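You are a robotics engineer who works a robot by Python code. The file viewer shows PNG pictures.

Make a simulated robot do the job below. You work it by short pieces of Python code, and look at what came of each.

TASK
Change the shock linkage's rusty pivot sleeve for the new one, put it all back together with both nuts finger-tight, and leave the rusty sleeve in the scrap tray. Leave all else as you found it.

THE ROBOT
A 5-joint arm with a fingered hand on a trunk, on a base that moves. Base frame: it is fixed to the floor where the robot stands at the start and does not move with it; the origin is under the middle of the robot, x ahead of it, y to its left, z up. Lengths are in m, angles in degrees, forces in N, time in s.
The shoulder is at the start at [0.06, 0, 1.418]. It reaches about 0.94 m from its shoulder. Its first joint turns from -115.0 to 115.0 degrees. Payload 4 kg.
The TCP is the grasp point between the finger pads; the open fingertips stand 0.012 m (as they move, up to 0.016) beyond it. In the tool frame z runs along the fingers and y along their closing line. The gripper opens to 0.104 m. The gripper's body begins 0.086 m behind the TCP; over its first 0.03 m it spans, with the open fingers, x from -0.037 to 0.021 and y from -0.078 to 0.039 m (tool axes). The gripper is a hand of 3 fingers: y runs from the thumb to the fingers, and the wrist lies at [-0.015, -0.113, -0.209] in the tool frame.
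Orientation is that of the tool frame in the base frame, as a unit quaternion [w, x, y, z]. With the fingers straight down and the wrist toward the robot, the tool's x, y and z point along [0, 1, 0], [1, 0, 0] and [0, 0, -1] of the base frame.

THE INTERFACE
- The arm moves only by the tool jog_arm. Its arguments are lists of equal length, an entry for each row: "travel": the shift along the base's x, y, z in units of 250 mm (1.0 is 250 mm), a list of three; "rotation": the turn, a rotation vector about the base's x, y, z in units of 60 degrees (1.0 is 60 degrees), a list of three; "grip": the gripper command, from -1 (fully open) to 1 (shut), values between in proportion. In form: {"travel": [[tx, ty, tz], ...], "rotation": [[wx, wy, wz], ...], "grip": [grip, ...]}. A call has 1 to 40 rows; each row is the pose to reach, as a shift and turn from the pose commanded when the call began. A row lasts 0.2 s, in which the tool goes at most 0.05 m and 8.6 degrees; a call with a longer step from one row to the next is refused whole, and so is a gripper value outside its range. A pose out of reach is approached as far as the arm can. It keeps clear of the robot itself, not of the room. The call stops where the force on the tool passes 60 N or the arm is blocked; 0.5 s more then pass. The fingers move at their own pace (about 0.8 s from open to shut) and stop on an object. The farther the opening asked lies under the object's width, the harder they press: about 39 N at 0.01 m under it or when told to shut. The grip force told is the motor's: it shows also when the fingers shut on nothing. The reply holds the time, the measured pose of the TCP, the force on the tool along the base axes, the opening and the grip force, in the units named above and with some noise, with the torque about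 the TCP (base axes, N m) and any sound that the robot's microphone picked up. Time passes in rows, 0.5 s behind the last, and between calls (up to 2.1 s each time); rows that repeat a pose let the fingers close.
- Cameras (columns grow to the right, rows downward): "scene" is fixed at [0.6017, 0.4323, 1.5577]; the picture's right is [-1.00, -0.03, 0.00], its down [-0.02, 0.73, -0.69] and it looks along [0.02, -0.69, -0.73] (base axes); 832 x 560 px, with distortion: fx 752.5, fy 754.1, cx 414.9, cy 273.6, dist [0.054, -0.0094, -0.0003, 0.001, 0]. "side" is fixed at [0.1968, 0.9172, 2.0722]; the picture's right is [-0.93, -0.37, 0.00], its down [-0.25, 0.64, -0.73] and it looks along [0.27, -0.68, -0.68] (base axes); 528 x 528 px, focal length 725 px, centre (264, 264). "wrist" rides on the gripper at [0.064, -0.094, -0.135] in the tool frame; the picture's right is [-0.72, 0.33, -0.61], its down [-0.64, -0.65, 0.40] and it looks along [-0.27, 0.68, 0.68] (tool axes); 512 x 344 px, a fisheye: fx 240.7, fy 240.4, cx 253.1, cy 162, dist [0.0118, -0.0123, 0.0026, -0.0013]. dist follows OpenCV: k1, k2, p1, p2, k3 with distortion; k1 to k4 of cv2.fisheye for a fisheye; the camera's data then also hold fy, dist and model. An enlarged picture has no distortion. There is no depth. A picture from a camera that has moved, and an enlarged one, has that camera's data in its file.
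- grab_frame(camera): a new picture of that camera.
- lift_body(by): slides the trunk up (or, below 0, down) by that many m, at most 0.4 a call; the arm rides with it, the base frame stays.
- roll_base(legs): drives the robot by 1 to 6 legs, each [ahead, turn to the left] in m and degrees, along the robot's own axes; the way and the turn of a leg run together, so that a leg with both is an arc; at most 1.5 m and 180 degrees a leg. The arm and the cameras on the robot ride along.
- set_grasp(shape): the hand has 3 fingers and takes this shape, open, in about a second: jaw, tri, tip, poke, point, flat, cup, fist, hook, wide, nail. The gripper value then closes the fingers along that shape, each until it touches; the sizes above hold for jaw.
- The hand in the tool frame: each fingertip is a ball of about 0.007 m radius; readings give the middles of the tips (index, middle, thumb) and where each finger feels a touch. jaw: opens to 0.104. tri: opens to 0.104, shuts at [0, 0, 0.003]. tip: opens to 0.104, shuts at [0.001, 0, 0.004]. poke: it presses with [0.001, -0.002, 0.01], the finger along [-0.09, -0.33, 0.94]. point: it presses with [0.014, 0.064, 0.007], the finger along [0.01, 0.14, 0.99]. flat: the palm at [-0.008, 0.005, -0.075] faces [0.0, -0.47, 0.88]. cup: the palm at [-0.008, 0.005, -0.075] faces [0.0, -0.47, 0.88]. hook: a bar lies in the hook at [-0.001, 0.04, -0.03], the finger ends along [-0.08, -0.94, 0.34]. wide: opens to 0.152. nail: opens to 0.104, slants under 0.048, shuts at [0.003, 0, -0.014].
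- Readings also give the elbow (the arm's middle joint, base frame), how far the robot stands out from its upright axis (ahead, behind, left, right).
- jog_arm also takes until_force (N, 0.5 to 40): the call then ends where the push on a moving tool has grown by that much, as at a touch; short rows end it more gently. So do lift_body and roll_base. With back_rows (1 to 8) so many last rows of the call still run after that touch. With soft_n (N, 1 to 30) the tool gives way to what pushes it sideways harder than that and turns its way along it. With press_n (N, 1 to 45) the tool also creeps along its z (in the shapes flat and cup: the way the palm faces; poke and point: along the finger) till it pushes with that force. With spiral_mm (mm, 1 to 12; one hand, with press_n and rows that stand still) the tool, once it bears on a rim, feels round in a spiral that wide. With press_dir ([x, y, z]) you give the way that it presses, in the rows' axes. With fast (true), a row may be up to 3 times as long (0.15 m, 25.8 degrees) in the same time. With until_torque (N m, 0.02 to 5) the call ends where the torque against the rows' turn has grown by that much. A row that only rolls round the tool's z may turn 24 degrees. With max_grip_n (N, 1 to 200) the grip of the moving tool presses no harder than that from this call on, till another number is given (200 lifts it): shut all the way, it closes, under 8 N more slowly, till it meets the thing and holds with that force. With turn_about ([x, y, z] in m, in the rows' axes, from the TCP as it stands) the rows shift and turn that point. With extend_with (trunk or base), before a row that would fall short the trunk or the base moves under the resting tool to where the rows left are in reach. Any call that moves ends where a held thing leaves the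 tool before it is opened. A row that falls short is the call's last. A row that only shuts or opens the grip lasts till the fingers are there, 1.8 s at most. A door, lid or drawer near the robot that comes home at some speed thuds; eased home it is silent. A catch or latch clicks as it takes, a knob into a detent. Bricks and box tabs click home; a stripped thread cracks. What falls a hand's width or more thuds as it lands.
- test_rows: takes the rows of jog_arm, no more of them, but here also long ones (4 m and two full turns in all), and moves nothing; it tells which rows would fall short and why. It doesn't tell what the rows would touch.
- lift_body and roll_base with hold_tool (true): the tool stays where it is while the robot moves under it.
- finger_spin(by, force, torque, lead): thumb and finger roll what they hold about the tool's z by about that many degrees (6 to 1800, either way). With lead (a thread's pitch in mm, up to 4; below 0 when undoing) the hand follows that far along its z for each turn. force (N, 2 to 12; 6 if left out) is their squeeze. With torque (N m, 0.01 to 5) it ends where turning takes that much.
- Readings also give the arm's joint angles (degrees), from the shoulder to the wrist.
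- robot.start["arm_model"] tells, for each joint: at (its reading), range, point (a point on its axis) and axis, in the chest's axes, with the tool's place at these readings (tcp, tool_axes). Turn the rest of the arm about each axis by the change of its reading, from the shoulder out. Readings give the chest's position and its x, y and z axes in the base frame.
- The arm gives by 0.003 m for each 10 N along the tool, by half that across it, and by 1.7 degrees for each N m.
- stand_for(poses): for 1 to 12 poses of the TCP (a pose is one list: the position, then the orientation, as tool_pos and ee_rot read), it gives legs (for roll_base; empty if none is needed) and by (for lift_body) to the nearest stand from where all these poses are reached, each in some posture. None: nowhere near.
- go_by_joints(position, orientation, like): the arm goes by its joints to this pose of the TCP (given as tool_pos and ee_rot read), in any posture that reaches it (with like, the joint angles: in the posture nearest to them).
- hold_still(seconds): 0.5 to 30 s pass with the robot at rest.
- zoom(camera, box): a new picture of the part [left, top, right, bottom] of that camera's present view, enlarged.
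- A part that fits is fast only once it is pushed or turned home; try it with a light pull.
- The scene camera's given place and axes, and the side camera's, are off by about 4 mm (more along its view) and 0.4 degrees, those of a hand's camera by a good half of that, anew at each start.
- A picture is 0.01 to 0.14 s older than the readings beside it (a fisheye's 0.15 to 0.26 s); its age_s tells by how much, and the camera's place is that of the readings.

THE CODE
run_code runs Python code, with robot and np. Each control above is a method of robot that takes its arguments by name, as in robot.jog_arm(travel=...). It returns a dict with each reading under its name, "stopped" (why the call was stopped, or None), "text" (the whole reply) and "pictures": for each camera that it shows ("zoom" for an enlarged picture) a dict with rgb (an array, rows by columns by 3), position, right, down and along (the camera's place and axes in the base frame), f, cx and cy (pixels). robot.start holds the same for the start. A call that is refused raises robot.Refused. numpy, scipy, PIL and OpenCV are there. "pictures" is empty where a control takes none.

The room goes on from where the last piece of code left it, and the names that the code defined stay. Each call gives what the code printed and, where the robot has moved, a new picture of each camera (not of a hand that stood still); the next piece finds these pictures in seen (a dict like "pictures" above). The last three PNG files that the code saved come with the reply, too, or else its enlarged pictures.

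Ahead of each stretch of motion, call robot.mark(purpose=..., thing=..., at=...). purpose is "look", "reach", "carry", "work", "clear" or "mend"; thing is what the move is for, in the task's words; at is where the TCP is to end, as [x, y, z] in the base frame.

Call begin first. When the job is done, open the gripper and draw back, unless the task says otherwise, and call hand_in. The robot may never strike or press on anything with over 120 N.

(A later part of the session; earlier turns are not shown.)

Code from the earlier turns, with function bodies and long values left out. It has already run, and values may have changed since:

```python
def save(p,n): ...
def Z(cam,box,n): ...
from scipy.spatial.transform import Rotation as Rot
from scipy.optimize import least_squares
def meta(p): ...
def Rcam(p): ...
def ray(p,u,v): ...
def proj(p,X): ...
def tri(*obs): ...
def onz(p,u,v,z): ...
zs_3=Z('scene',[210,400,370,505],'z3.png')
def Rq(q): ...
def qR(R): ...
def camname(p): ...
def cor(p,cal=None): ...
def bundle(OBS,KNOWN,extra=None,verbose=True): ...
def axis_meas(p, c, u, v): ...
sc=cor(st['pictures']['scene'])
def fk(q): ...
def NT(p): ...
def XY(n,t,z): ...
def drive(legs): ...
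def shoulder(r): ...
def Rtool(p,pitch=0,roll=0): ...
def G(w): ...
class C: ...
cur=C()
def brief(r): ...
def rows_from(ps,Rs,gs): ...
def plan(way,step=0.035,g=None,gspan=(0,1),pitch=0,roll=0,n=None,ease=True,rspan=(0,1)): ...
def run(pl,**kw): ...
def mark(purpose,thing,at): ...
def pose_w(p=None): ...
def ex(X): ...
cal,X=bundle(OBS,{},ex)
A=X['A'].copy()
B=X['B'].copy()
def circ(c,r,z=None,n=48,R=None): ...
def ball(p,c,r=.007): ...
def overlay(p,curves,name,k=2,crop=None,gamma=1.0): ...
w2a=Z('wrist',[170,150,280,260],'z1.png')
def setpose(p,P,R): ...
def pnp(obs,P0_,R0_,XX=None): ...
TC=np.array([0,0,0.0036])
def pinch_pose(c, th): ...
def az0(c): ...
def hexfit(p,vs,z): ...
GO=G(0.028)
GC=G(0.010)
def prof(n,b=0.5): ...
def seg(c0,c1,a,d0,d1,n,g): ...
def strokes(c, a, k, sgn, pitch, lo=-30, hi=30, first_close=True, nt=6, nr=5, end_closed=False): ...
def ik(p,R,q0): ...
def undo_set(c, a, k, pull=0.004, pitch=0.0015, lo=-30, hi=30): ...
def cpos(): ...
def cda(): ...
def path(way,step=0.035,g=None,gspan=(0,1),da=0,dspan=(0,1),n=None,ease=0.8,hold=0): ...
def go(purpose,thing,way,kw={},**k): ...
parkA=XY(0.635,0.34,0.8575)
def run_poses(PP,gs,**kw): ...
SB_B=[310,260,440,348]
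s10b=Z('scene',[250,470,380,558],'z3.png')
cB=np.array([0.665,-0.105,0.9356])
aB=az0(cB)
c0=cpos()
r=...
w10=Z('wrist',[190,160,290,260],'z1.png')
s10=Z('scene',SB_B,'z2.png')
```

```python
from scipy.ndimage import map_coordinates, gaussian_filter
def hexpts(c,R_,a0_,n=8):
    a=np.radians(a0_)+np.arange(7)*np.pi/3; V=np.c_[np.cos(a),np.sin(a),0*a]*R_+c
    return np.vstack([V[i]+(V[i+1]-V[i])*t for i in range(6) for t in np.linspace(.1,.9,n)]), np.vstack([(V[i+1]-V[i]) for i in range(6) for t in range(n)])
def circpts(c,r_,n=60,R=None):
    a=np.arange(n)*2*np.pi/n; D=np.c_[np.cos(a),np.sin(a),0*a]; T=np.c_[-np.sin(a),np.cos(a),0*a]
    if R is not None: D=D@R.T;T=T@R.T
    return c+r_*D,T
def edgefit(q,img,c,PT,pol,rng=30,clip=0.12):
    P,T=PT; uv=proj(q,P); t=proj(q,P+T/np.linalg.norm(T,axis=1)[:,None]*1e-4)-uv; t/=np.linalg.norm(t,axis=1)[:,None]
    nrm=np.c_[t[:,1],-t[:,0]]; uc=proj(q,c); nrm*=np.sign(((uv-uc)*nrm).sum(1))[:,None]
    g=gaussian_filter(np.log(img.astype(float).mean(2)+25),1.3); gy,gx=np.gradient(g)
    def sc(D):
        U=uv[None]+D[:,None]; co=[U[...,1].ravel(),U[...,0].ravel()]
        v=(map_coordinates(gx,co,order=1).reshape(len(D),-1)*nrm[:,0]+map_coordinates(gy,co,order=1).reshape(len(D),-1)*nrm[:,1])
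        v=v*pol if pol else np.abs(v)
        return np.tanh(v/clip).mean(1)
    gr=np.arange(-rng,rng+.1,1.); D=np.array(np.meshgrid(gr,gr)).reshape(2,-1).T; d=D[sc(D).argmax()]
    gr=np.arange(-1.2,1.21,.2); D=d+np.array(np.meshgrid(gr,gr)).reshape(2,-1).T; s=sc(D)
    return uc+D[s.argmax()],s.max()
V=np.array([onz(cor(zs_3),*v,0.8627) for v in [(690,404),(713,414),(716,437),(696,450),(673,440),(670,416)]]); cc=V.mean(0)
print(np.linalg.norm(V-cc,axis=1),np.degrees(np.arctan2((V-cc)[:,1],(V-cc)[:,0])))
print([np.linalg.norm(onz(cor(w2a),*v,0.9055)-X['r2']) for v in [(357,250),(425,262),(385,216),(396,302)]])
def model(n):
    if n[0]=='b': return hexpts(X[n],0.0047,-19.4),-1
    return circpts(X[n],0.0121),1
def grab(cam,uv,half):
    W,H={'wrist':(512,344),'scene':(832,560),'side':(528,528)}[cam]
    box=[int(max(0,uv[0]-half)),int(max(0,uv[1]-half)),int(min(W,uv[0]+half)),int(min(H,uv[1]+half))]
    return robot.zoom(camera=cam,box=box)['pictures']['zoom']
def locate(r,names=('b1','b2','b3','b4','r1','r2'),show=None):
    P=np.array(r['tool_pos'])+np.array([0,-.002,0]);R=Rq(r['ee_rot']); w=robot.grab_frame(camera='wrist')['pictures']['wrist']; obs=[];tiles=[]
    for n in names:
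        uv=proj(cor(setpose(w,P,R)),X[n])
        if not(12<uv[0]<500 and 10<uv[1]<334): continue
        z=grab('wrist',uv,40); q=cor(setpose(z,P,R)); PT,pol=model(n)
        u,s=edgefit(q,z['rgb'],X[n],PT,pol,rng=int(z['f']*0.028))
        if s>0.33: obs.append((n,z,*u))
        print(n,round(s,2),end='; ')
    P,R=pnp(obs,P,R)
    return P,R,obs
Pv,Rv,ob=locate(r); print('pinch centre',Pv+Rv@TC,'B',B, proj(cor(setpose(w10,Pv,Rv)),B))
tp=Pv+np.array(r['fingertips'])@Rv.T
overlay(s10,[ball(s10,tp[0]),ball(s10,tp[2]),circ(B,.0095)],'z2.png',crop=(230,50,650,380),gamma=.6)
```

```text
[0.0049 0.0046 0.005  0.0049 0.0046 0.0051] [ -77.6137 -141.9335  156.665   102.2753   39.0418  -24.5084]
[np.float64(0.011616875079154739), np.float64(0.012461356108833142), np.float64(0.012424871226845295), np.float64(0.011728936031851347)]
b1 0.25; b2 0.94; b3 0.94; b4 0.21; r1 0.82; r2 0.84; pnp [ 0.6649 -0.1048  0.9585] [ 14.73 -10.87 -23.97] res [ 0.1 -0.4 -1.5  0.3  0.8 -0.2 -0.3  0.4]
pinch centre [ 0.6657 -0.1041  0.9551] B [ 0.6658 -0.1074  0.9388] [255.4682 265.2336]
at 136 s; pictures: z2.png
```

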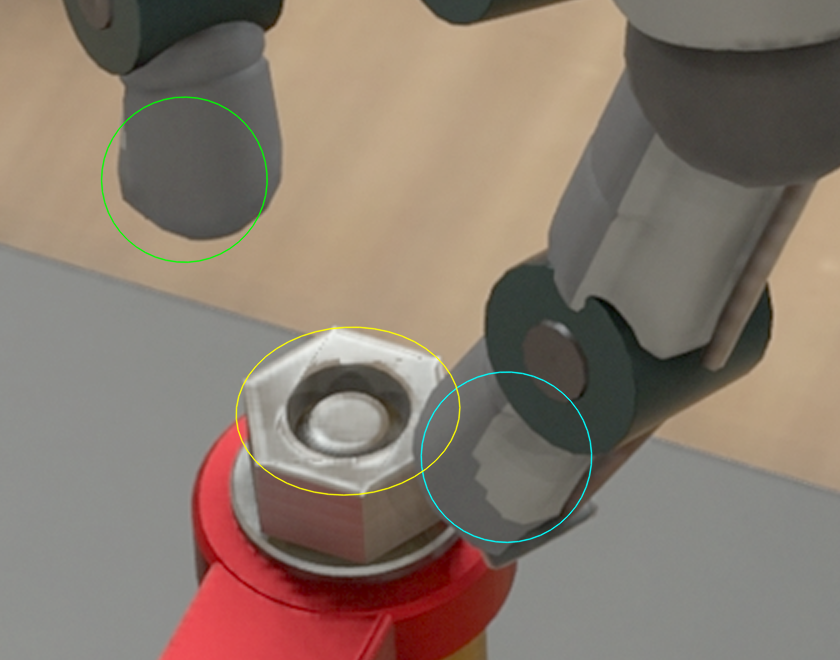

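```python
cB=np.array([0.6654,-0.1067,0.9356]); aB=az0(cB)
r=go('reach','nut on the spacer stud',[cB],n=4,da=-24)
mark('work','nut on the spacer stud',cB+[0,0,.0036])
c=cB+[0,0,.0002]
PP=[pinch_pose(cB,aB-24)];gs=[GC]; p,g=seg(cB,c,aB,-24,30,9,GC); PP+=p+[p[-1]]*2;gs+=g+[GC]*2
r=run_poses(PP,gs,fast=True); nB=1
w11=Z('wrist',[200,170,280,250],'z1.png'); s11=Z('scene',SB_B,'z2.png')
```

```text
time_s: 137.4 | tool_pos: [0.664, -0.1057, 0.9393] | ft_force: [0.8, 0.6, -0.3] | ft_torque: [0.03, -0.03, 0.0] | opening: 0.027 | grasp_force: 0.0 | shape: tip | fingertips: [[0.0004, 0.0211, 0.0048], [-0.0094, -0.0037, -0.0467], [-0.0005, -0.0225, 0.0024]] | joints allow a turn about the tool's z of: [0.0, 0.0] | tilt [ 14.42 -11.22 -23.76] | cmd [ 0.6646 -0.1074  0.939 ]
time_s: 140.7 | tool_pos: [0.6661, -0.1047, 0.9398] | ft_force: [-0.4, 0.0, 6.4] | mean force: [-0.22, 0.26, 5.47] | ft_torque: [0.05, -0.05, -0.05] | opening: 0.0129 | grasp_force: 7.8 | shape: tip | fingertips: [[0.0013, 0.0105, 0.0027], [-0.009, -0.0016, -0.0589], [0.0023, -0.0115, 0.0029]] | touch: [[0.0029, 0.0094, 0.0072], -, [0.0002, -0.01, 0.0033]] | joints allow a turn about the tool's z of: [0.0, 0.0] | tilt [-22.87   3.94  29.15] | cmd [ 0.6653 -0.1053  0.9391]
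at 141 s; pictures: scene, wrist, side, z1.png, z2.png
```

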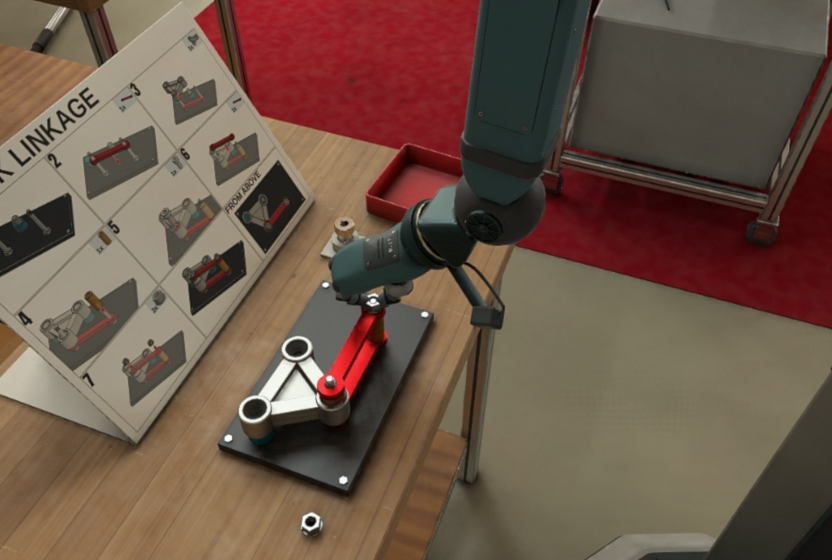

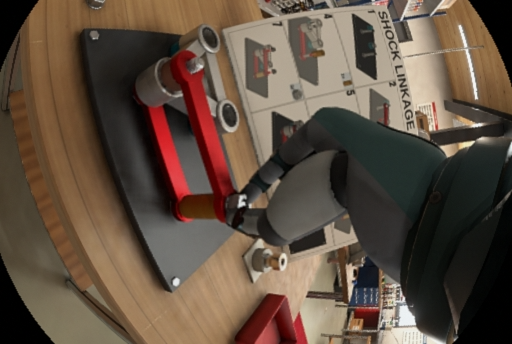

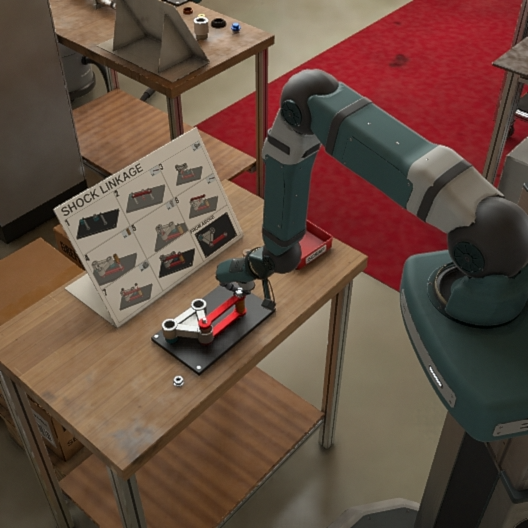

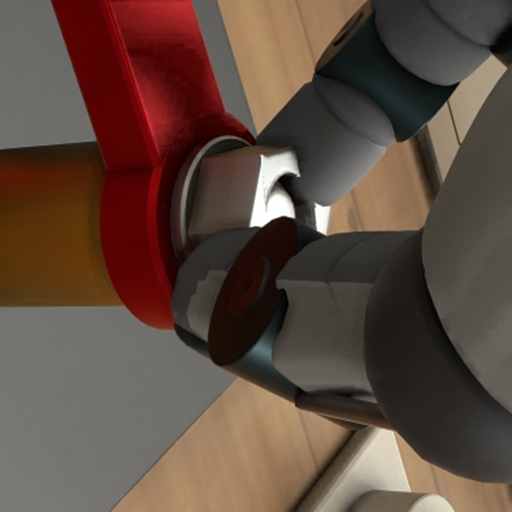

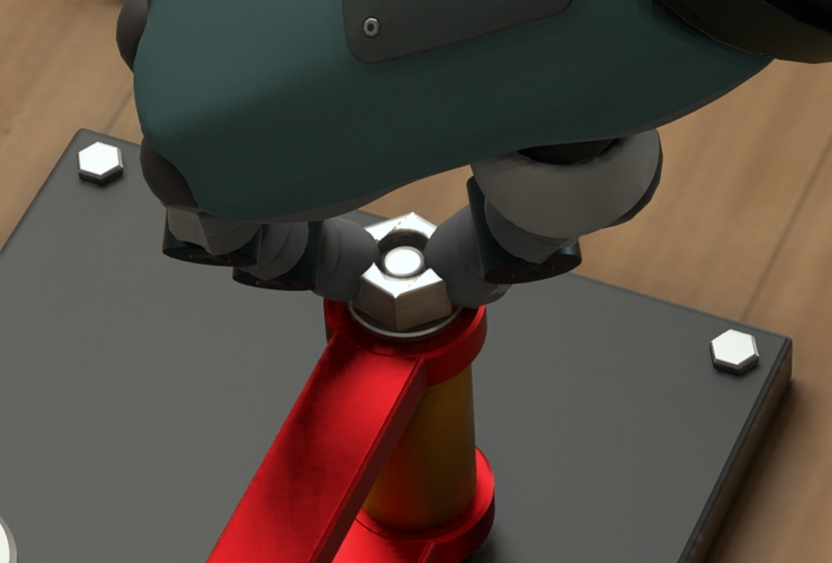

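```python
Pv,Rv,ob=locate(r); print('pinch centre',Pv+Rv@TC,'cmd',c, 'nut top in tool',Rv.T@(B-Pv))
tp=Pv+np.array(r['fingertips'])@Rv.T
overlay(w11,[ball(w11,tp[0]),ball(w11,tp[2]),circ(B,.0095)],'z1.png',gamma=.6) if False else None
q=setpose(w11,Pv,Rv); overlay(q,[ball(q,tp[0]),ball(q,tp[2]),circ(B,.0095),circ(B,.0105,0.929)],'z1.png',gamma=.6,crop=(100,50,420,400))
print(tp, Pv+np.array([t for t in r['touch'] if t])@Rv.T)
```

```text
b1 0.29; b2 0.92; b3 0.9; b4 0.31; r1 0.92; r2 0.94; pnp [ 0.6652 -0.1076  0.9389] [-22.15   4.56  29.74] res [ 0.8 -0.3 -0.5 -1.5  0.2  1.1 -0.5  0.4]
pinch centre [ 0.6653 -0.1089  0.9356] cmd [ 0.6654 -0.1067  0.9358] nut top in tool [0.0001 0.0006 0.    ]
[[ 0.6757 -0.1066  0.9358]
 [ 0.6629 -0.0936  0.9968]
 [ 0.6537 -0.1074  0.9354]] [[ 0.6746 -0.107   0.9311]
 [ 0.6553 -0.1093  0.9358]]
at 141 s; pictures: z1.png
```

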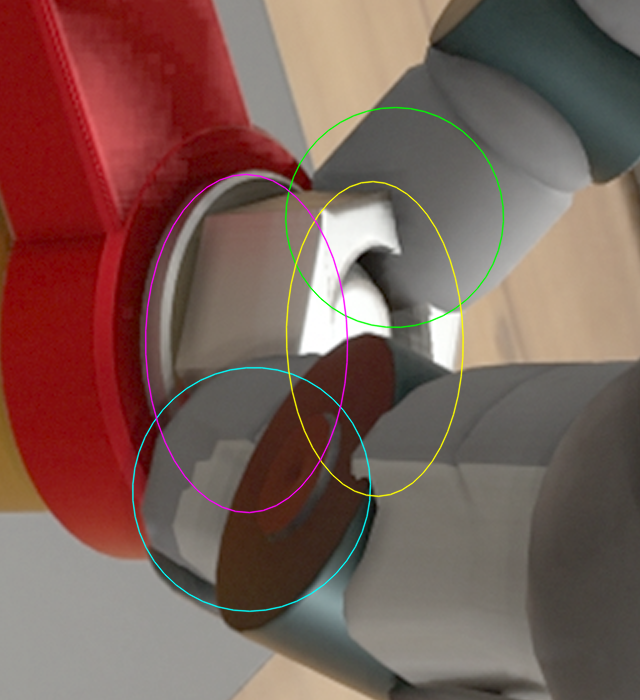

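```python
def undo_set(c,a,k,pull=0.004,pitch=0.0014,lo=-30,hi=30):
    PP=[];gs=[];c=c.copy()
    for i in range(k):
        PP.append(pinch_pose(c,a+hi));gs.append(GO)
        for e in prof(4,0.3): PP.append(pinch_pose(c,a+hi+(lo-hi)*e));gs.append(GO)
        PP.append(PP[-1]);gs.append(GC)
        c1=c+[0,0,pitch*(hi-lo)/360]; p,g=seg(c,c1,a,lo,hi,6,GC);PP+=p;gs+=g;c=c1
    if pull: up=pinch_pose(c+[0,0,pull],a+hi); PP+=[up]*3; gs+=[GC]*3
    return run_poses(PP,gs,fast=True),c
c=c+[0,0.0003,0.0003]
for i in range(3):
    r,c=undo_set(c,aB,3,pull=0); nB+=3
    if r['stopped']: break
print(nB,c)
w11=Z('wrist',[200,170,280,250],'z1.png'); s11=Z('scene',SB_B,'z2.png')
```

```text
time_s: 152.8 | tool_pos: [0.6645, -0.1053, 0.94] | ft_force: [0.6, -0.1, 1.4] | ft_torque: [0.0, 0.0, 0.01] | opening: 0.0174 | grasp_force: 7.7 | shape: tip | fingertips: [[0.0015, 0.0121, 0.0033], [-0.009, -0.0016, -0.0589], [0.0005, -0.0154, 0.0014]] | touch: [[0.0029, 0.0074, 0.0027], -, [-0.0016, -0.01, 0.003]] | joints allow a turn about the tool's z of: [0.0, 0.0] | tilt [-22.47   4.22  29.38] | cmd [ 0.6653 -0.105   0.9401]
time_s: 164.1 | tool_pos: [0.6646, -0.1037, 0.9393] | ft_force: [1.7, -1.5, 0.9] | ft_torque: [0.03, -0.01, -0.04] | opening: 0.0184 | grasp_force: 3.8 | shape: tip | fingertips: [[0.0012, 0.0132, 0.0034], [-0.0084, -0.0035, -0.0565], [0.0015, -0.0154, 0.0024]] | touch: [[0.0026, 0.0083, 0.0046], -, [-0.0015, -0.0094, 0.0027]] | joints allow a turn about the tool's z of: [0.0, 0.0] | tilt [-22.76   4.    29.21] | cmd [ 0.6653 -0.105   0.9408]
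time_s: 175.5 | tool_pos: [0.6646, -0.1042, 0.9415] | ft_force: [1.3, 1.1, 0.7] | ft_torque: [0.04, -0.03, -0.03] | opening: 0.0145 | grasp_force: 7.8 | shape: tip | fingertips: [[0.0009, 0.0121, 0.0035], [-0.0083, -0.0017, -0.0574], [0.0023, -0.0156, 0.0028]] | touch: [[0.0019, 0.0068, 0.0035], -, [-0.0005, -0.0105, 0.0029]] | joints allow a turn about the tool's z of: [0.0, 0.0] | tilt [-22.76   4.01  29.26] | cmd [ 0.6653 -0.105   0.9415]
10 [ 0.6654 -0.1064  0.9382]
at 175 s; pictures: scene, wrist, side, z1.png, z2.png
```

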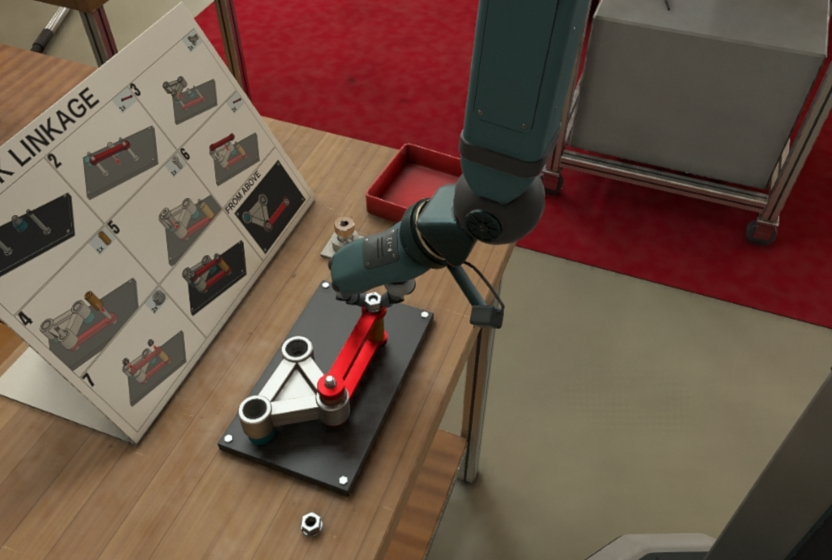

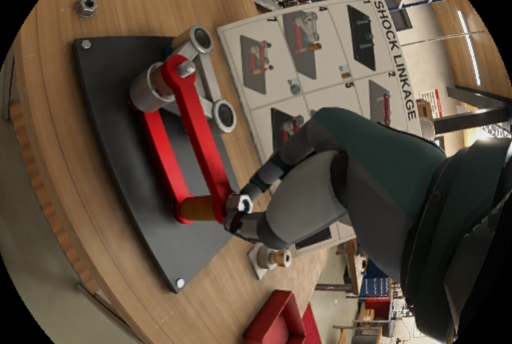

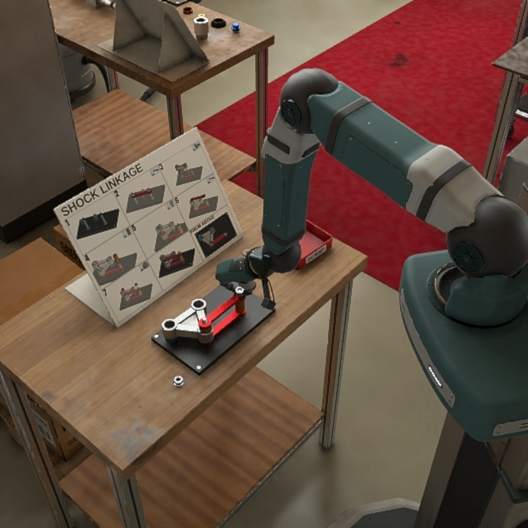

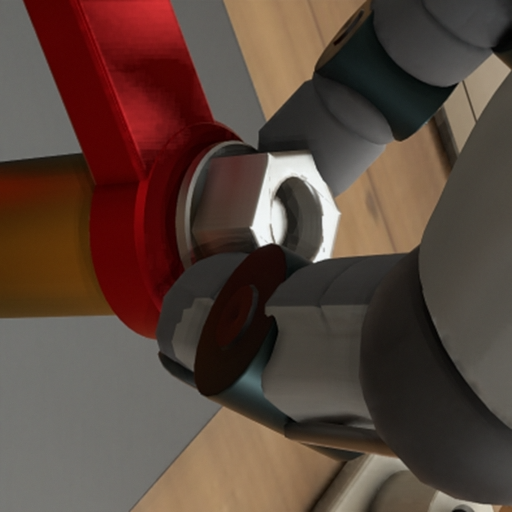

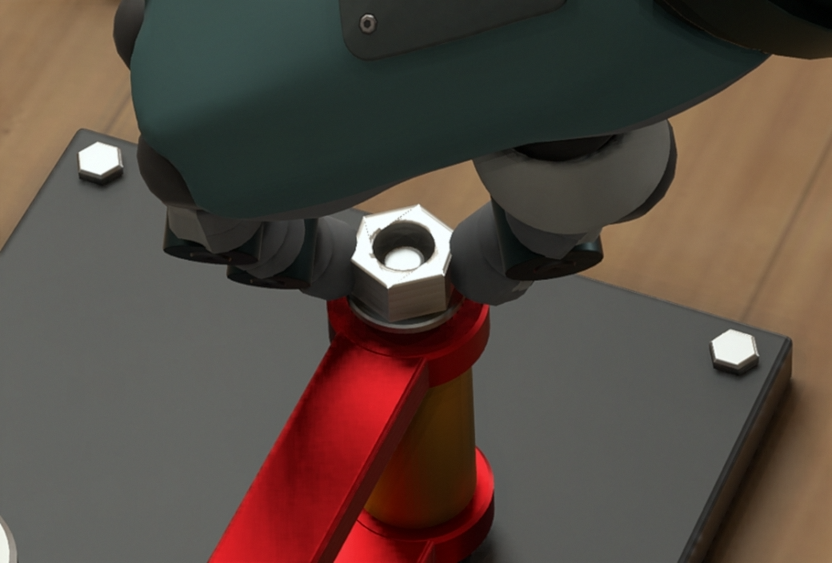

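```python
c[0]-=0.0005
for i in range(4):
    r,c=undo_set(c,aB,3,pull=0.004 if i==3 else 0); nB+=3
    if r['stopped']: break
while not r['stopped'] and r['mean force'][2]<-1.5 and nB<28:
    r,c=undo_set(c,aB,1); nB+=1
print(nB,c)
w11=Z('wrist',[200,170,280,250],'z1.png'); s11=Z('scene',SB_B,'z2.png')
```

```text
time_s: 186.6 | tool_pos: [0.6626, -0.1043, 0.9421] | ft_force: [0.2, 0.6, -0.1] | ft_torque: [-0.01, -0.01, -0.01] | opening: 0.019 | grasp_force: 3.4 | shape: tip | fingertips: [[0.0002, 0.0136, 0.003], [-0.0079, -0.0022, -0.0578], [-0.0002, -0.0155, 0.0018]] | touch: [[0.0004, 0.0081, 0.0023], -, [0.0001, -0.0089, 0.0022]] | joints allow a turn about the tool's z of: [0.0, 0.0] | tilt [-22.7    4.35  29.61] | cmd [ 0.6648 -0.105   0.9422]
time_s: 198.0 | tool_pos: [0.664, -0.1034, 0.9429] | ft_force: [2.9, -0.8, 0.1] | ft_torque: [0.01, -0.03, -0.01] | opening: 0.0138 | grasp_force: 8.0 | shape: tip | fingertips: [[0.0019, 0.0122, 0.0038], [-0.0079, -0.0013, -0.0595], [0.0007, -0.0158, 0.0016]] | touch: [[0.0021, 0.0079, 0.0044], -, [0.0003, -0.01, 0.0029]] | joints allow a turn about the tool's z of: [0.0, 0.0] | tilt [-22.78   4.    29.13] | cmd [ 0.6648 -0.105   0.9429]
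time_s: 208.9 | tool_pos: [0.6643, -0.1063, 0.9435] | ft_force: [1.1, -1.9, 1.9] | ft_torque: [0.05, -0.03, -0.05] | opening: 0.0147 | grasp_force: 6.3 | shape: tip | fingertips: [[0.0018, 0.0128, 0.0045], [-0.0083, -0.0025, -0.0559], [-0.0003, -0.0158, 0.0025]] | touch: [[0.002, 0.0086, 0.0026], -, [0.0034, -0.0103, 0.002]] | joints allow a turn about the tool's z of: [0.0, 0.0] | tilt [-22.83   4.15  29.39] | cmd [ 0.6648 -0.105   0.9436]
time_s: 220.3 | tool_pos: [0.6635, -0.1043, 0.9471] | ft_force: [-1.2, 1.6, -3.9] | mean force: [-1.34, 0.29, -5.07] | ft_torque: [0.0, 0.0, -0.02] | opening: 0.014 | grasp_force: 8.2 | shape: tip | fingertips: [[-0.0002, 0.0127, 0.0045], [-0.0086, -0.002, -0.0579], [0.0013, -0.0145, 0.003]] | touch: [[0.0002, 0.0093, 0.003], -, [0.0003, -0.0089, 0.0031]] | joints allow a turn about the tool's z of: [0.0, 0.0] | tilt [-22.57   4.14  29.32] | cmd [ 0.6648 -0.105   0.9483]
time_s: 224.2 | tool_pos: [0.6635, -0.104, 0.9462] | ft_force: [-1.3, 0.1, -4.2] | mean force: [-1.53, -0.28, -4.2] | ft_torque: [-0.02, -0.02, -0.03] | opening: 0.0172 | grasp_force: 8.3 | shape: tip | fingertips: [[0.001, 0.0128, 0.0034], [-0.0077, -0.0025, -0.0584], [0.0013, -0.0145, 0.003]] | touch: [[0.0004, 0.0074, 0.0038], -, [0.0009, -0.0086, 0.0027]] | joints allow a turn about the tool's z of: [0.0, 0.0] | tilt [-22.78   4.01  29.21] | cmd [ 0.6648 -0.105   0.9485]
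time_s: 228.0 | tool_pos: [0.6629, -0.1041, 0.9463] | ft_force: [0.6, 1.1, -4.9] | mean force: [0.71, 1.23, -3.98] | ft_torque: [0.0, 0.03, -0.01] | opening: 0.0162 | grasp_force: 8.2 | shape: tip | fingertips: [[0.0008, 0.0136, 0.0048], [-0.0088, -0.0022, -0.0583], [0.001, -0.0135, 0.0026]] | touch: [[0.0024, 0.0098, 0.0029], -, [0.0005, -0.0089, 0.0029]] | joints allow a turn about the tool's z of: [0.0, 0.0] | tilt [-22.74   4.18  29.08] | cmd [ 0.6648 -0.105   0.9488]
time_s: 231.9 | tool_pos: [0.6646, -0.1044, 0.9458] | ft_force: [-0.6, 0.0, -4.8] | mean force: [0.76, -0.19, -4.21] | ft_torque: [0.02, -0.01, -0.02] | opening: 0.0174 | grasp_force: 8.6 | shape: tip | fingertips: [[0.0014, 0.0123, 0.0039], [-0.008, -0.0032, -0.0581], [0.0009, -0.0155, 0.0018]] | touch: [[0.0024, 0.0083, 0.0027], -, [-0.0002, -0.0102, 0.0041]] | joints allow a turn about the tool's z of: [0.0, 0.0] | tilt [-22.72   4.17  29.28] | cmd [ 0.6648 -0.105   0.949 ]
time_s: 235.6 | tool_pos: [0.6641, -0.1042, 0.9461] | ft_force: [0.4, 1.0, -4.0] | mean force: [1.0, 0.48, -3.02] | ft_torque: [0.01, 0.01, -0.01] | opening: 0.0167 | grasp_force: 8.1 | shape: tip | fingertips: [[0.0013, 0.0136, 0.0033], [-0.0087, -0.0026, -0.0576], [0.0009, -0.0155, 0.0018]] | touch: [[0.0021, 0.0086, 0.0026], -, [0.0003, -0.009, 0.0029]] | joints allow a turn about the tool's z of: [0.0, 0.0] | tilt [-22.63   4.23  29.12] | cmd [ 0.6648 -0.105   0.9492]
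time_s: 239.5 | tool_pos: [0.6649, -0.1037, 0.9482] | ft_force: [0.6, -0.5, -0.1] | mean force: [-0.66, 1.53, -0.64] | ft_torque: [0.02, -0.01, 0.03] | opening: 0.0144 | grasp_force: 7.8 | shape: tip | fingertips: [[0.0019, 0.0118, 0.0043], [-0.0072, -0.0028, -0.0576], [0.0006, -0.015, 0.0033]] | touch: [[0.0008, 0.0075, 0.0036], -, [-0.0001, -0.0102, 0.0027]] | joints allow a turn about the tool's z of: [0.0, 0.0] | tilt [-22.63   4.22  29.2 ] | cmd [ 0.6648 -0.105   0.9495]
27 [ 0.6649 -0.1064  0.9422]
at 240 s; pictures: scene, wrist, side, z1.png, z2.png
```

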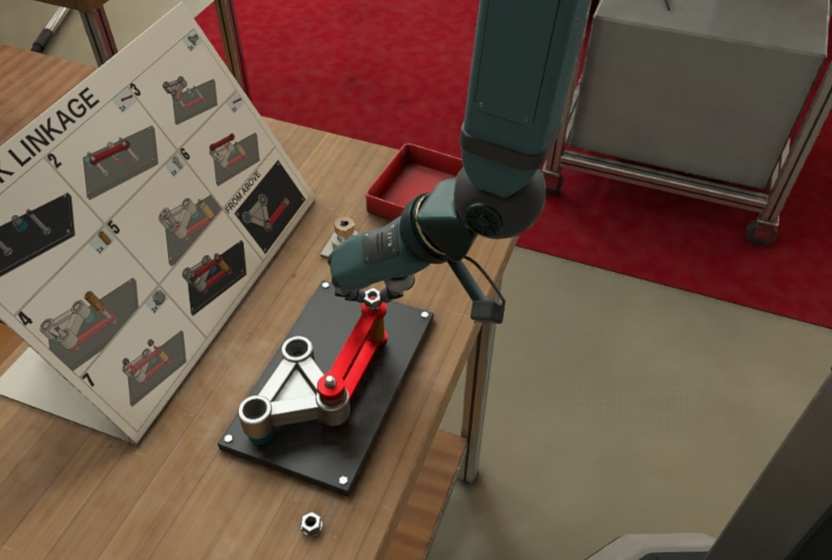

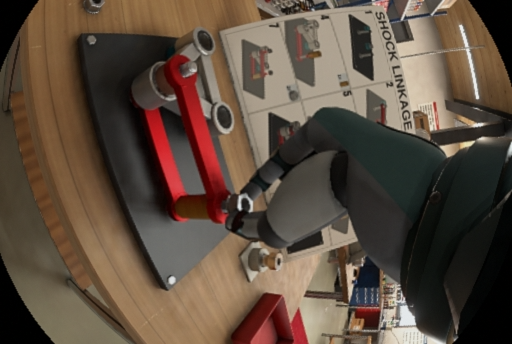

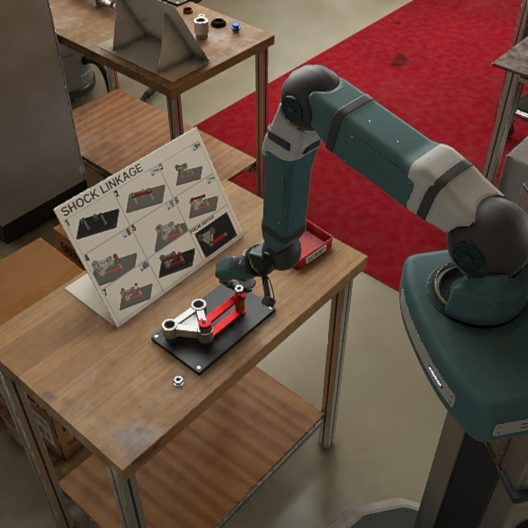

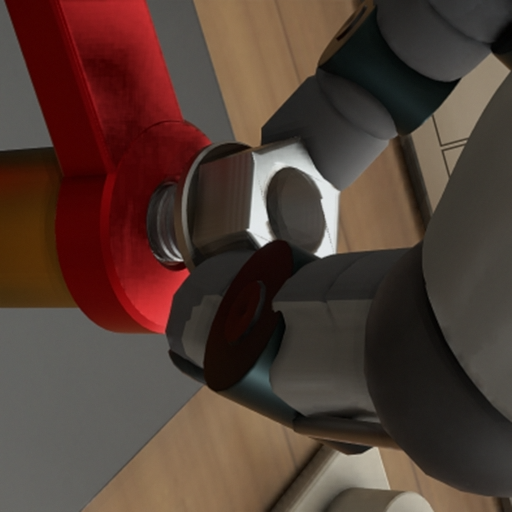

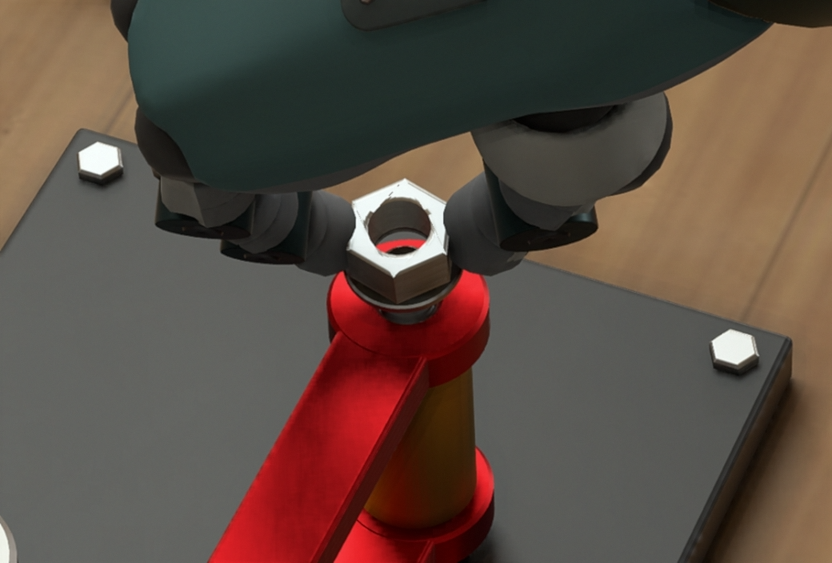

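```python
def hexpose(views,c0,Rr=0.00955):
    # views: (pic,[(k,u,v)...]) with vertex index k counted clockwise in the picture
    def res(x):
        R=Rot.from_rotvec([x[3],x[4],0]).as_matrix()@Rot.from_euler('z',x[5]).as_matrix(); o=[]
        for p,vs in views:
            for k,u,v in vs:
                a=-k*np.pi/3; o+=list(proj(cor(p),x[:3]+R@[Rr*np.cos(a),Rr*np.sin(a),0])-[u,v])
        return np.r_[o,(x[2]-c0[2])/0.001]
    best=min((least_squares(res,np.r_[c0,0,0,a],x_scale=[1e-3]*3+[.1]*3) for a in np.radians([0,90,180,270])),key=lambda s:s.cost); x=best.x
    return x[:3],Rot.from_rotvec([x[3],x[4],0]).apply([0,0,1]),np.degrees(x[5]),best.fun.std()
hp=hexpose([(s11,[(i,*v) for i,v in enumerate([(405,179),(446,203),(447,251),(394,274),(346,245),(350,200)])])],np.array([0.665,-0.107,0.948])); print(hp)
ax_t=cur.R.T@hp[1]; print('axis in tool',ax_t)
parkB=XY(0.64,0.010,0.8585)
best=min(np.arange(-5,30,1.),key=lambda d:-(pinch_pose(parkB,az0(parkB)+d)[1]@ax_t)[2]); print(best,pinch_pose(parkB,az0(parkB)+best)[1]@ax_t)
daB=float(np.clip(best,0,18))
c0=cpos()
r=go('carry','nut from the spacer stud',[c0+[0,0,.016],XY(0.652,0.07,0.962),parkB+[0,0,.06],parkB+[0,0,.008]],step=0.022,da=daB,dspan=(0.15,0.7))
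r=go('carry','nut from the spacer stud',[parkB-[0,0,.005]],n=6,ease=0,da=daB,kw=dict(until_force=2))
SB_P=[370,270,500,358]; print(proj(sc,parkB))
s12=robot.zoom(camera='scene',box=[int(v) for v in np.r_[proj(sc,parkB)-[65,50],proj(sc,parkB)+[65,38]]])['pictures']['zoom']; save(s12,'z2.png'); w12=Z('wrist',[200,170,280,250],'z1.png')
```

```text
(array([ 0.6662, -0.1059,  0.9481]), array([-0.0283,  0.1385,  0.99  ]), np.float64(269.6835391209749), np.float64(1.4757142178789182))
axis in tool [-0.2562 -0.0184 -0.9664]
21.0 [-0.0158  0.0108  0.9998]
time_s: 242.6 | tool_pos: [0.6068, -0.2043, 0.8687] | ft_force: [-0.6, 0.9, 0.4] | ft_torque: [-0.02, -0.03, -0.03] | opening: 0.0136 | grasp_force: 8.1 | shape: tip | fingertips: [[0.0019, 0.0118, 0.0043], [-0.0072, -0.0028, -0.0576], [-0.0007, -0.0156, 0.0032]] | touch: [[0.0012, 0.0086, 0.0039], -, [-0.0012, -0.0097, 0.0032]] | joints allow a turn about the tool's z of: [0.0, 0.0] | tilt [-11.1    6.29  17.77] | cmd [ 0.6073 -0.2024  0.87  ]
time_s: 244.1 | tool_pos: [0.6071, -0.2025, 0.8633] | ft_force: [0.8, 0.4, 0.0] | ft_torque: [0.01, -0.03, 0.01] | opening: 0.0135 | grasp_force: 8.1 | shape: tip | fingertips: [[0.0019, 0.0118, 0.0043], [-0.0072, -0.0028, -0.0576], [-0.0005, -0.0149, 0.0025]] | touch: [[0.0018, 0.0083, 0.0036], -, [-0.0007, -0.0086, 0.0035]] | joints allow a turn about the tool's z of: [0.0, 0.0] | stopped in row 5: the force on the tool changed by as much as was asked; the commanded pose now lies on the row's line, as far along as the tool got | tilt [-11.01   6.32  17.75] | cmd [ 0.6073 -0.2024  0.8633]
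[425.8163 284.7023]
at 244 s; pictures: scene, wrist, side, z2.png, z1.png
```

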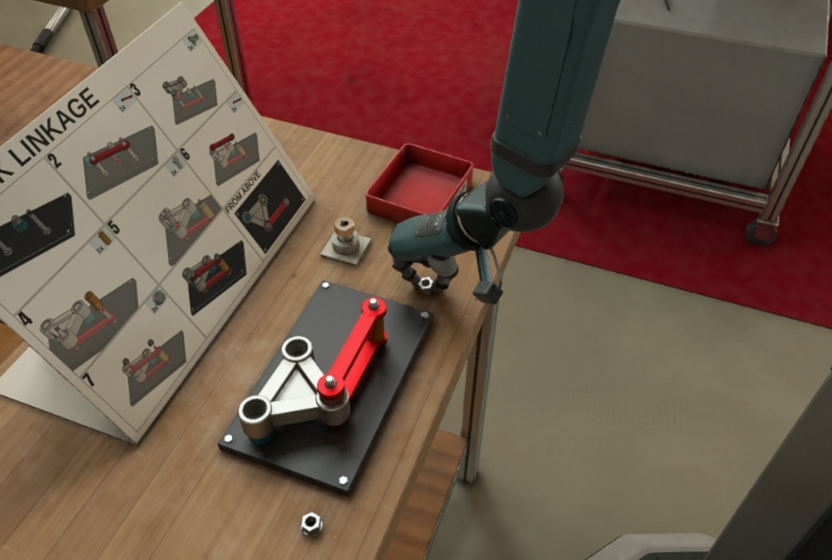

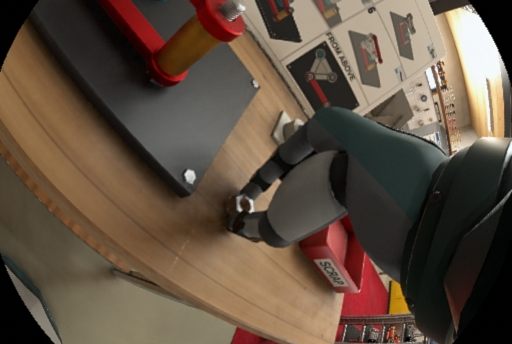

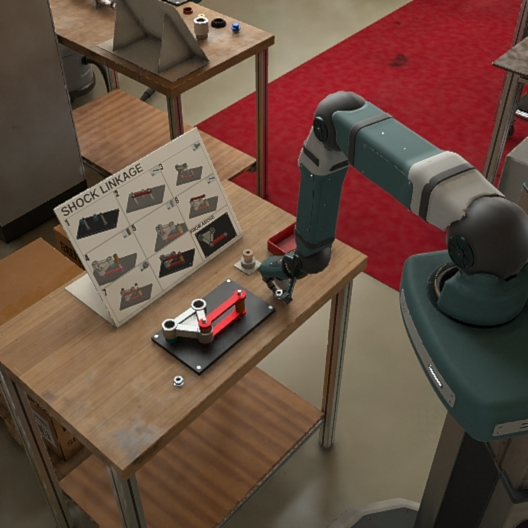

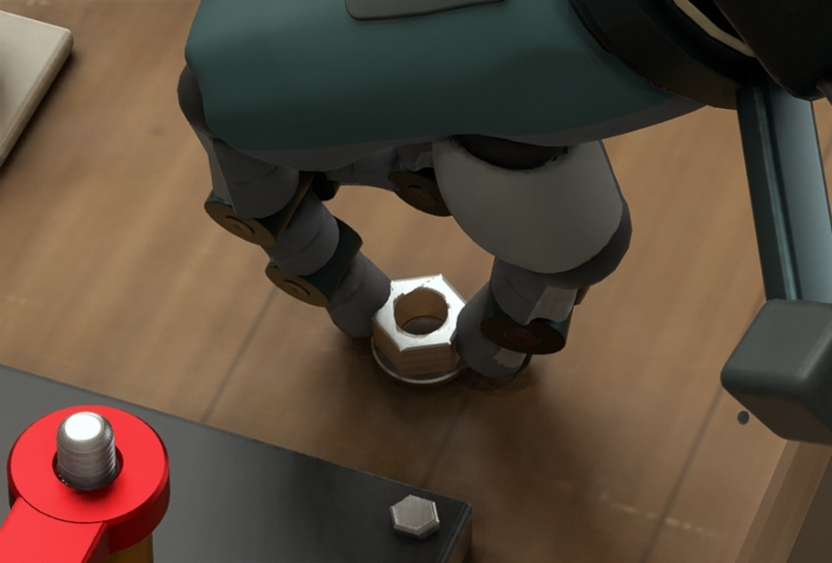

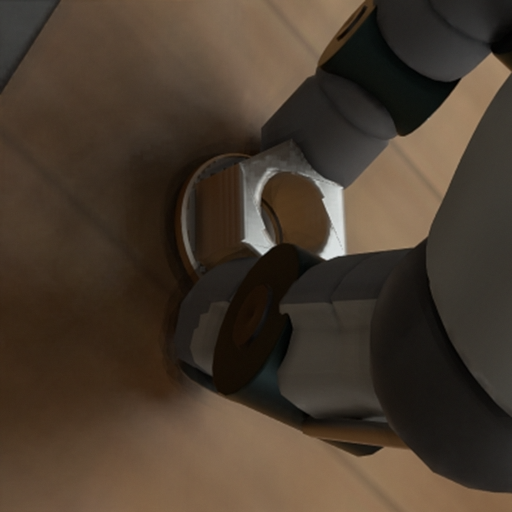

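```python
parkB_cmd=cpos().copy(); c0=cpos()
PP=[pinch_pose(c0+[0,0,.0015],az0(c0)+daB),pinch_pose(c0+[0,0,.003],az0(c0)+daB)]
mark('clear','nut from the spacer stud',PP[-1][0])
r=run_poses(PP,[G(0.024),GO])
Lc=(A+B)/2; Lc[2]=0.9228; Lcmd=Lc+[-0.0003,0.001,0]; print(Lcmd,az0(Lcmd))
c0=cpos()
r=go('reach','upper link',[c0+[0,0,.04],XY(0.65,0.06,0.965),XY(0.66,0.13,0.978),Lcmd+[0,0,.04]],step=0.03,da=0.5,dspan=(0.2,0.9))
r=robot.set_grasp(shape='jaw'); brief(r); cur.g=-1.
Pv,Rv,ob=locate(r); print('pinch',Pv+Rv@TC,'cmd',cpos())
s13=Z('scene',[290,270,420,420],'z2.png'); 
s13b=robot.zoom(camera='scene',box=[360,234,490,322])['pictures']['zoom']; save(s13b,'z1.png')
w13=Z('wrist',[140,130,330,300],'z3.png')
```

```text
time_s: 244.9 | tool_pos: [0.6067, -0.2025, 0.8656] | ft_force: [-0.4, -0.1, -0.3] | ft_torque: [0.0, 0.02, -0.02] | opening: 0.0239 | grasp_force: 0.0 | shape: tip | fingertips: [[-0.0004, 0.0194, 0.0039], [-0.0079, -0.0046, -0.057], [-0.0005, -0.021, 0.0031]] | joints allow a turn about the tool's z of: [0.0, 0.0] | tilt [-11.11   6.27  17.62] | cmd [ 0.6073 -0.2024  0.8663]
[ 0.6836 -0.0544  0.9228] -19.827916637468192
time_s: 247.8 | tool_pos: [0.6824, -0.0533, 0.9648] | ft_force: [-0.6, -0.9, -0.3] | ft_torque: [-0.03, 0.03, 0.0] | opening: 0.0293 | grasp_force: 0.1 | shape: tip | fingertips: [[0.0007, 0.0206, 0.0041], [-0.0077, -0.003, -0.0469], [-0.0002, -0.0226, 0.0031]] | joints allow a turn about the tool's z of: [0.0, 0.0] | tilt [-0.29  0.22  0.22] | cmd [ 0.6836 -0.0544  0.9664]
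time_s: 248.7 | tool_pos: [0.6828, -0.0529, 0.9646] | ft_force: [-1.0, -0.6, 0.2] | ft_torque: [0.01, 0.0, 0.02] | opening: 0.0938 | grasp_force: 0.1 | shape: jaw | fingertips: [[0.0043, 0.0536, 0.0041], [-0.0111, 0.0538, 0.0039], [-0.0001, -0.0584, 0.0023]] | tilt [-0.29  0.22  0.16] | cmd [ 0.6836 -0.0544  0.9664]
b1 0.01; b2 0.95; b3 0.93; b4 0.28; r1 0.93; r2 0.96; pnp [ 0.6831 -0.0556  0.9637] [0.24 0.53 0.44] res [ 0.8 -0.9 -1.8 -1.3  1.   1.3 -0.2  0.4]
pinch [ 0.6831 -0.0556  0.9601] cmd [ 0.6836 -0.0544  0.9628]
at 249 s; pictures: scene, wrist, side, z2.png, z1.png, z3.png
```

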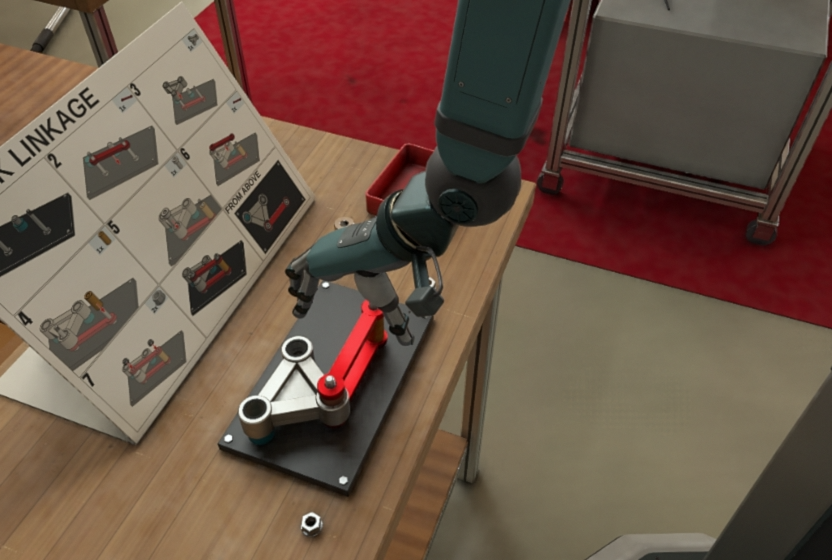

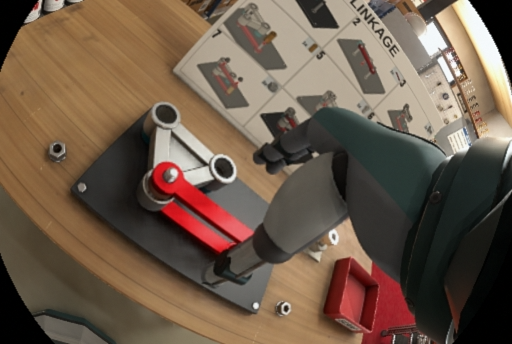

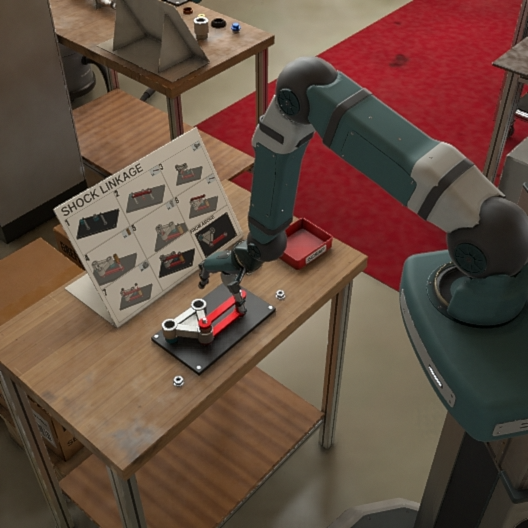

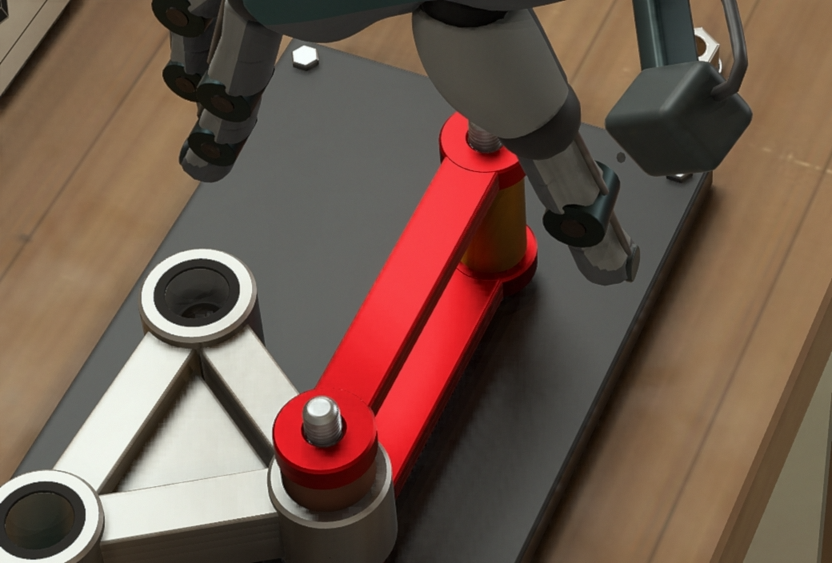

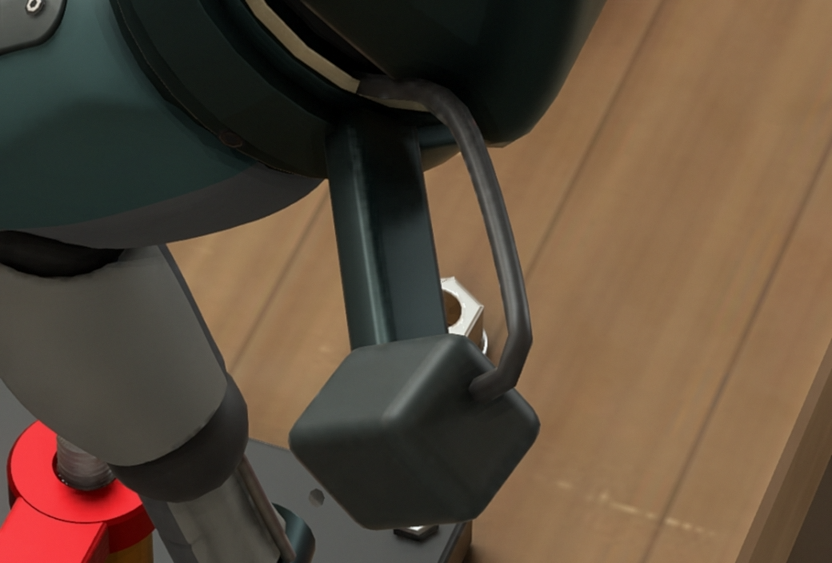

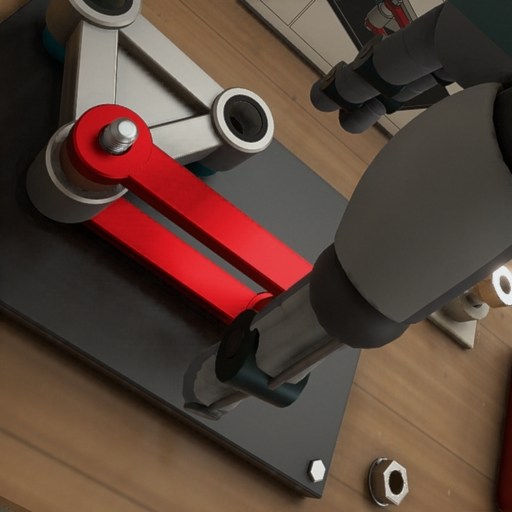

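```python
Lg=Lcmd+[0.0005,0.0005,0.0018]
r=go('reach','upper link',[Lg],n=6,g=G(0.034),gspan=(0,0.6),da=0.5)
mark('reach','upper link',cur.p)
r=run_poses([(cur.p,cur.R)]*2,[G(0.008)]*2,max_grip_n=10)
Pv,Rv,ob=locate(r); print('pinch',Pv+Rv@TC,'cmd',cpos()); PL0,RL0=Pv,Rv; rL0=r
s14=Z('scene',[290,270,420,420],'z2.png'); w14=Z('wrist',[150,140,340,310],'z3.png')
```

```text
time_s: 250.6 | tool_pos: [0.6815, -0.0534, 0.9274] | ft_force: [0.3, 0.6, 0.0] | ft_torque: [0.02, 0.03, 0.01] | opening: 0.0327 | grasp_force: 0.1 | shape: jaw | fingertips: [[0.0062, 0.0212, 0.0027], [-0.0114, 0.023, 0.004], [0.0, -0.0224, 0.0028]] | joints allow a turn about the tool's z of: [0.0, 0.0] | tilt [-0.29  0.22  0.26] | cmd [ 0.6841 -0.0539  0.9282]
time_s: 251.8 | tool_pos: [0.6815, -0.0532, 0.9273] | ft_force: [-0.4, -0.7, -0.5] | mean force: [-0.12, 0.13, 0.06] | ft_torque: [0.02, -0.02, -0.03] | opening: 0.0165 | grasp_force: 9.8 | shape: jaw | fingertips: [[0.0059, 0.0125, 0.0031], [-0.0112, 0.014, 0.0031], [-0.0006, -0.0133, 0.0021]] | touch: [[0.0062, 0.0086, 0.0025], [-0.0113, 0.0087, 0.0028], [0.0002, -0.0078, 0.0022]] | joints allow a turn about the tool's z of: [0.0, 0.0] | tilt [-0.29  0.22  0.24] | cmd [ 0.6841 -0.0539  0.9282]
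b1 0.02; b2 0.94; b3 0.91; b4 0.38; r1 0.83; r2 0.88; pnp [ 0.6804 -0.0574  0.9278] [ 2.11 -0.23  2.12] res [  4.5   7.3  12.2  -6.2 -14.9 -18.7   2.2  12.3  -3.8   1.7]
pinch [ 0.6804 -0.0573  0.9242] cmd [ 0.6841 -0.0539  0.9246]
at 252 s; pictures: scene, wrist, side, z2.png, z3.png
```

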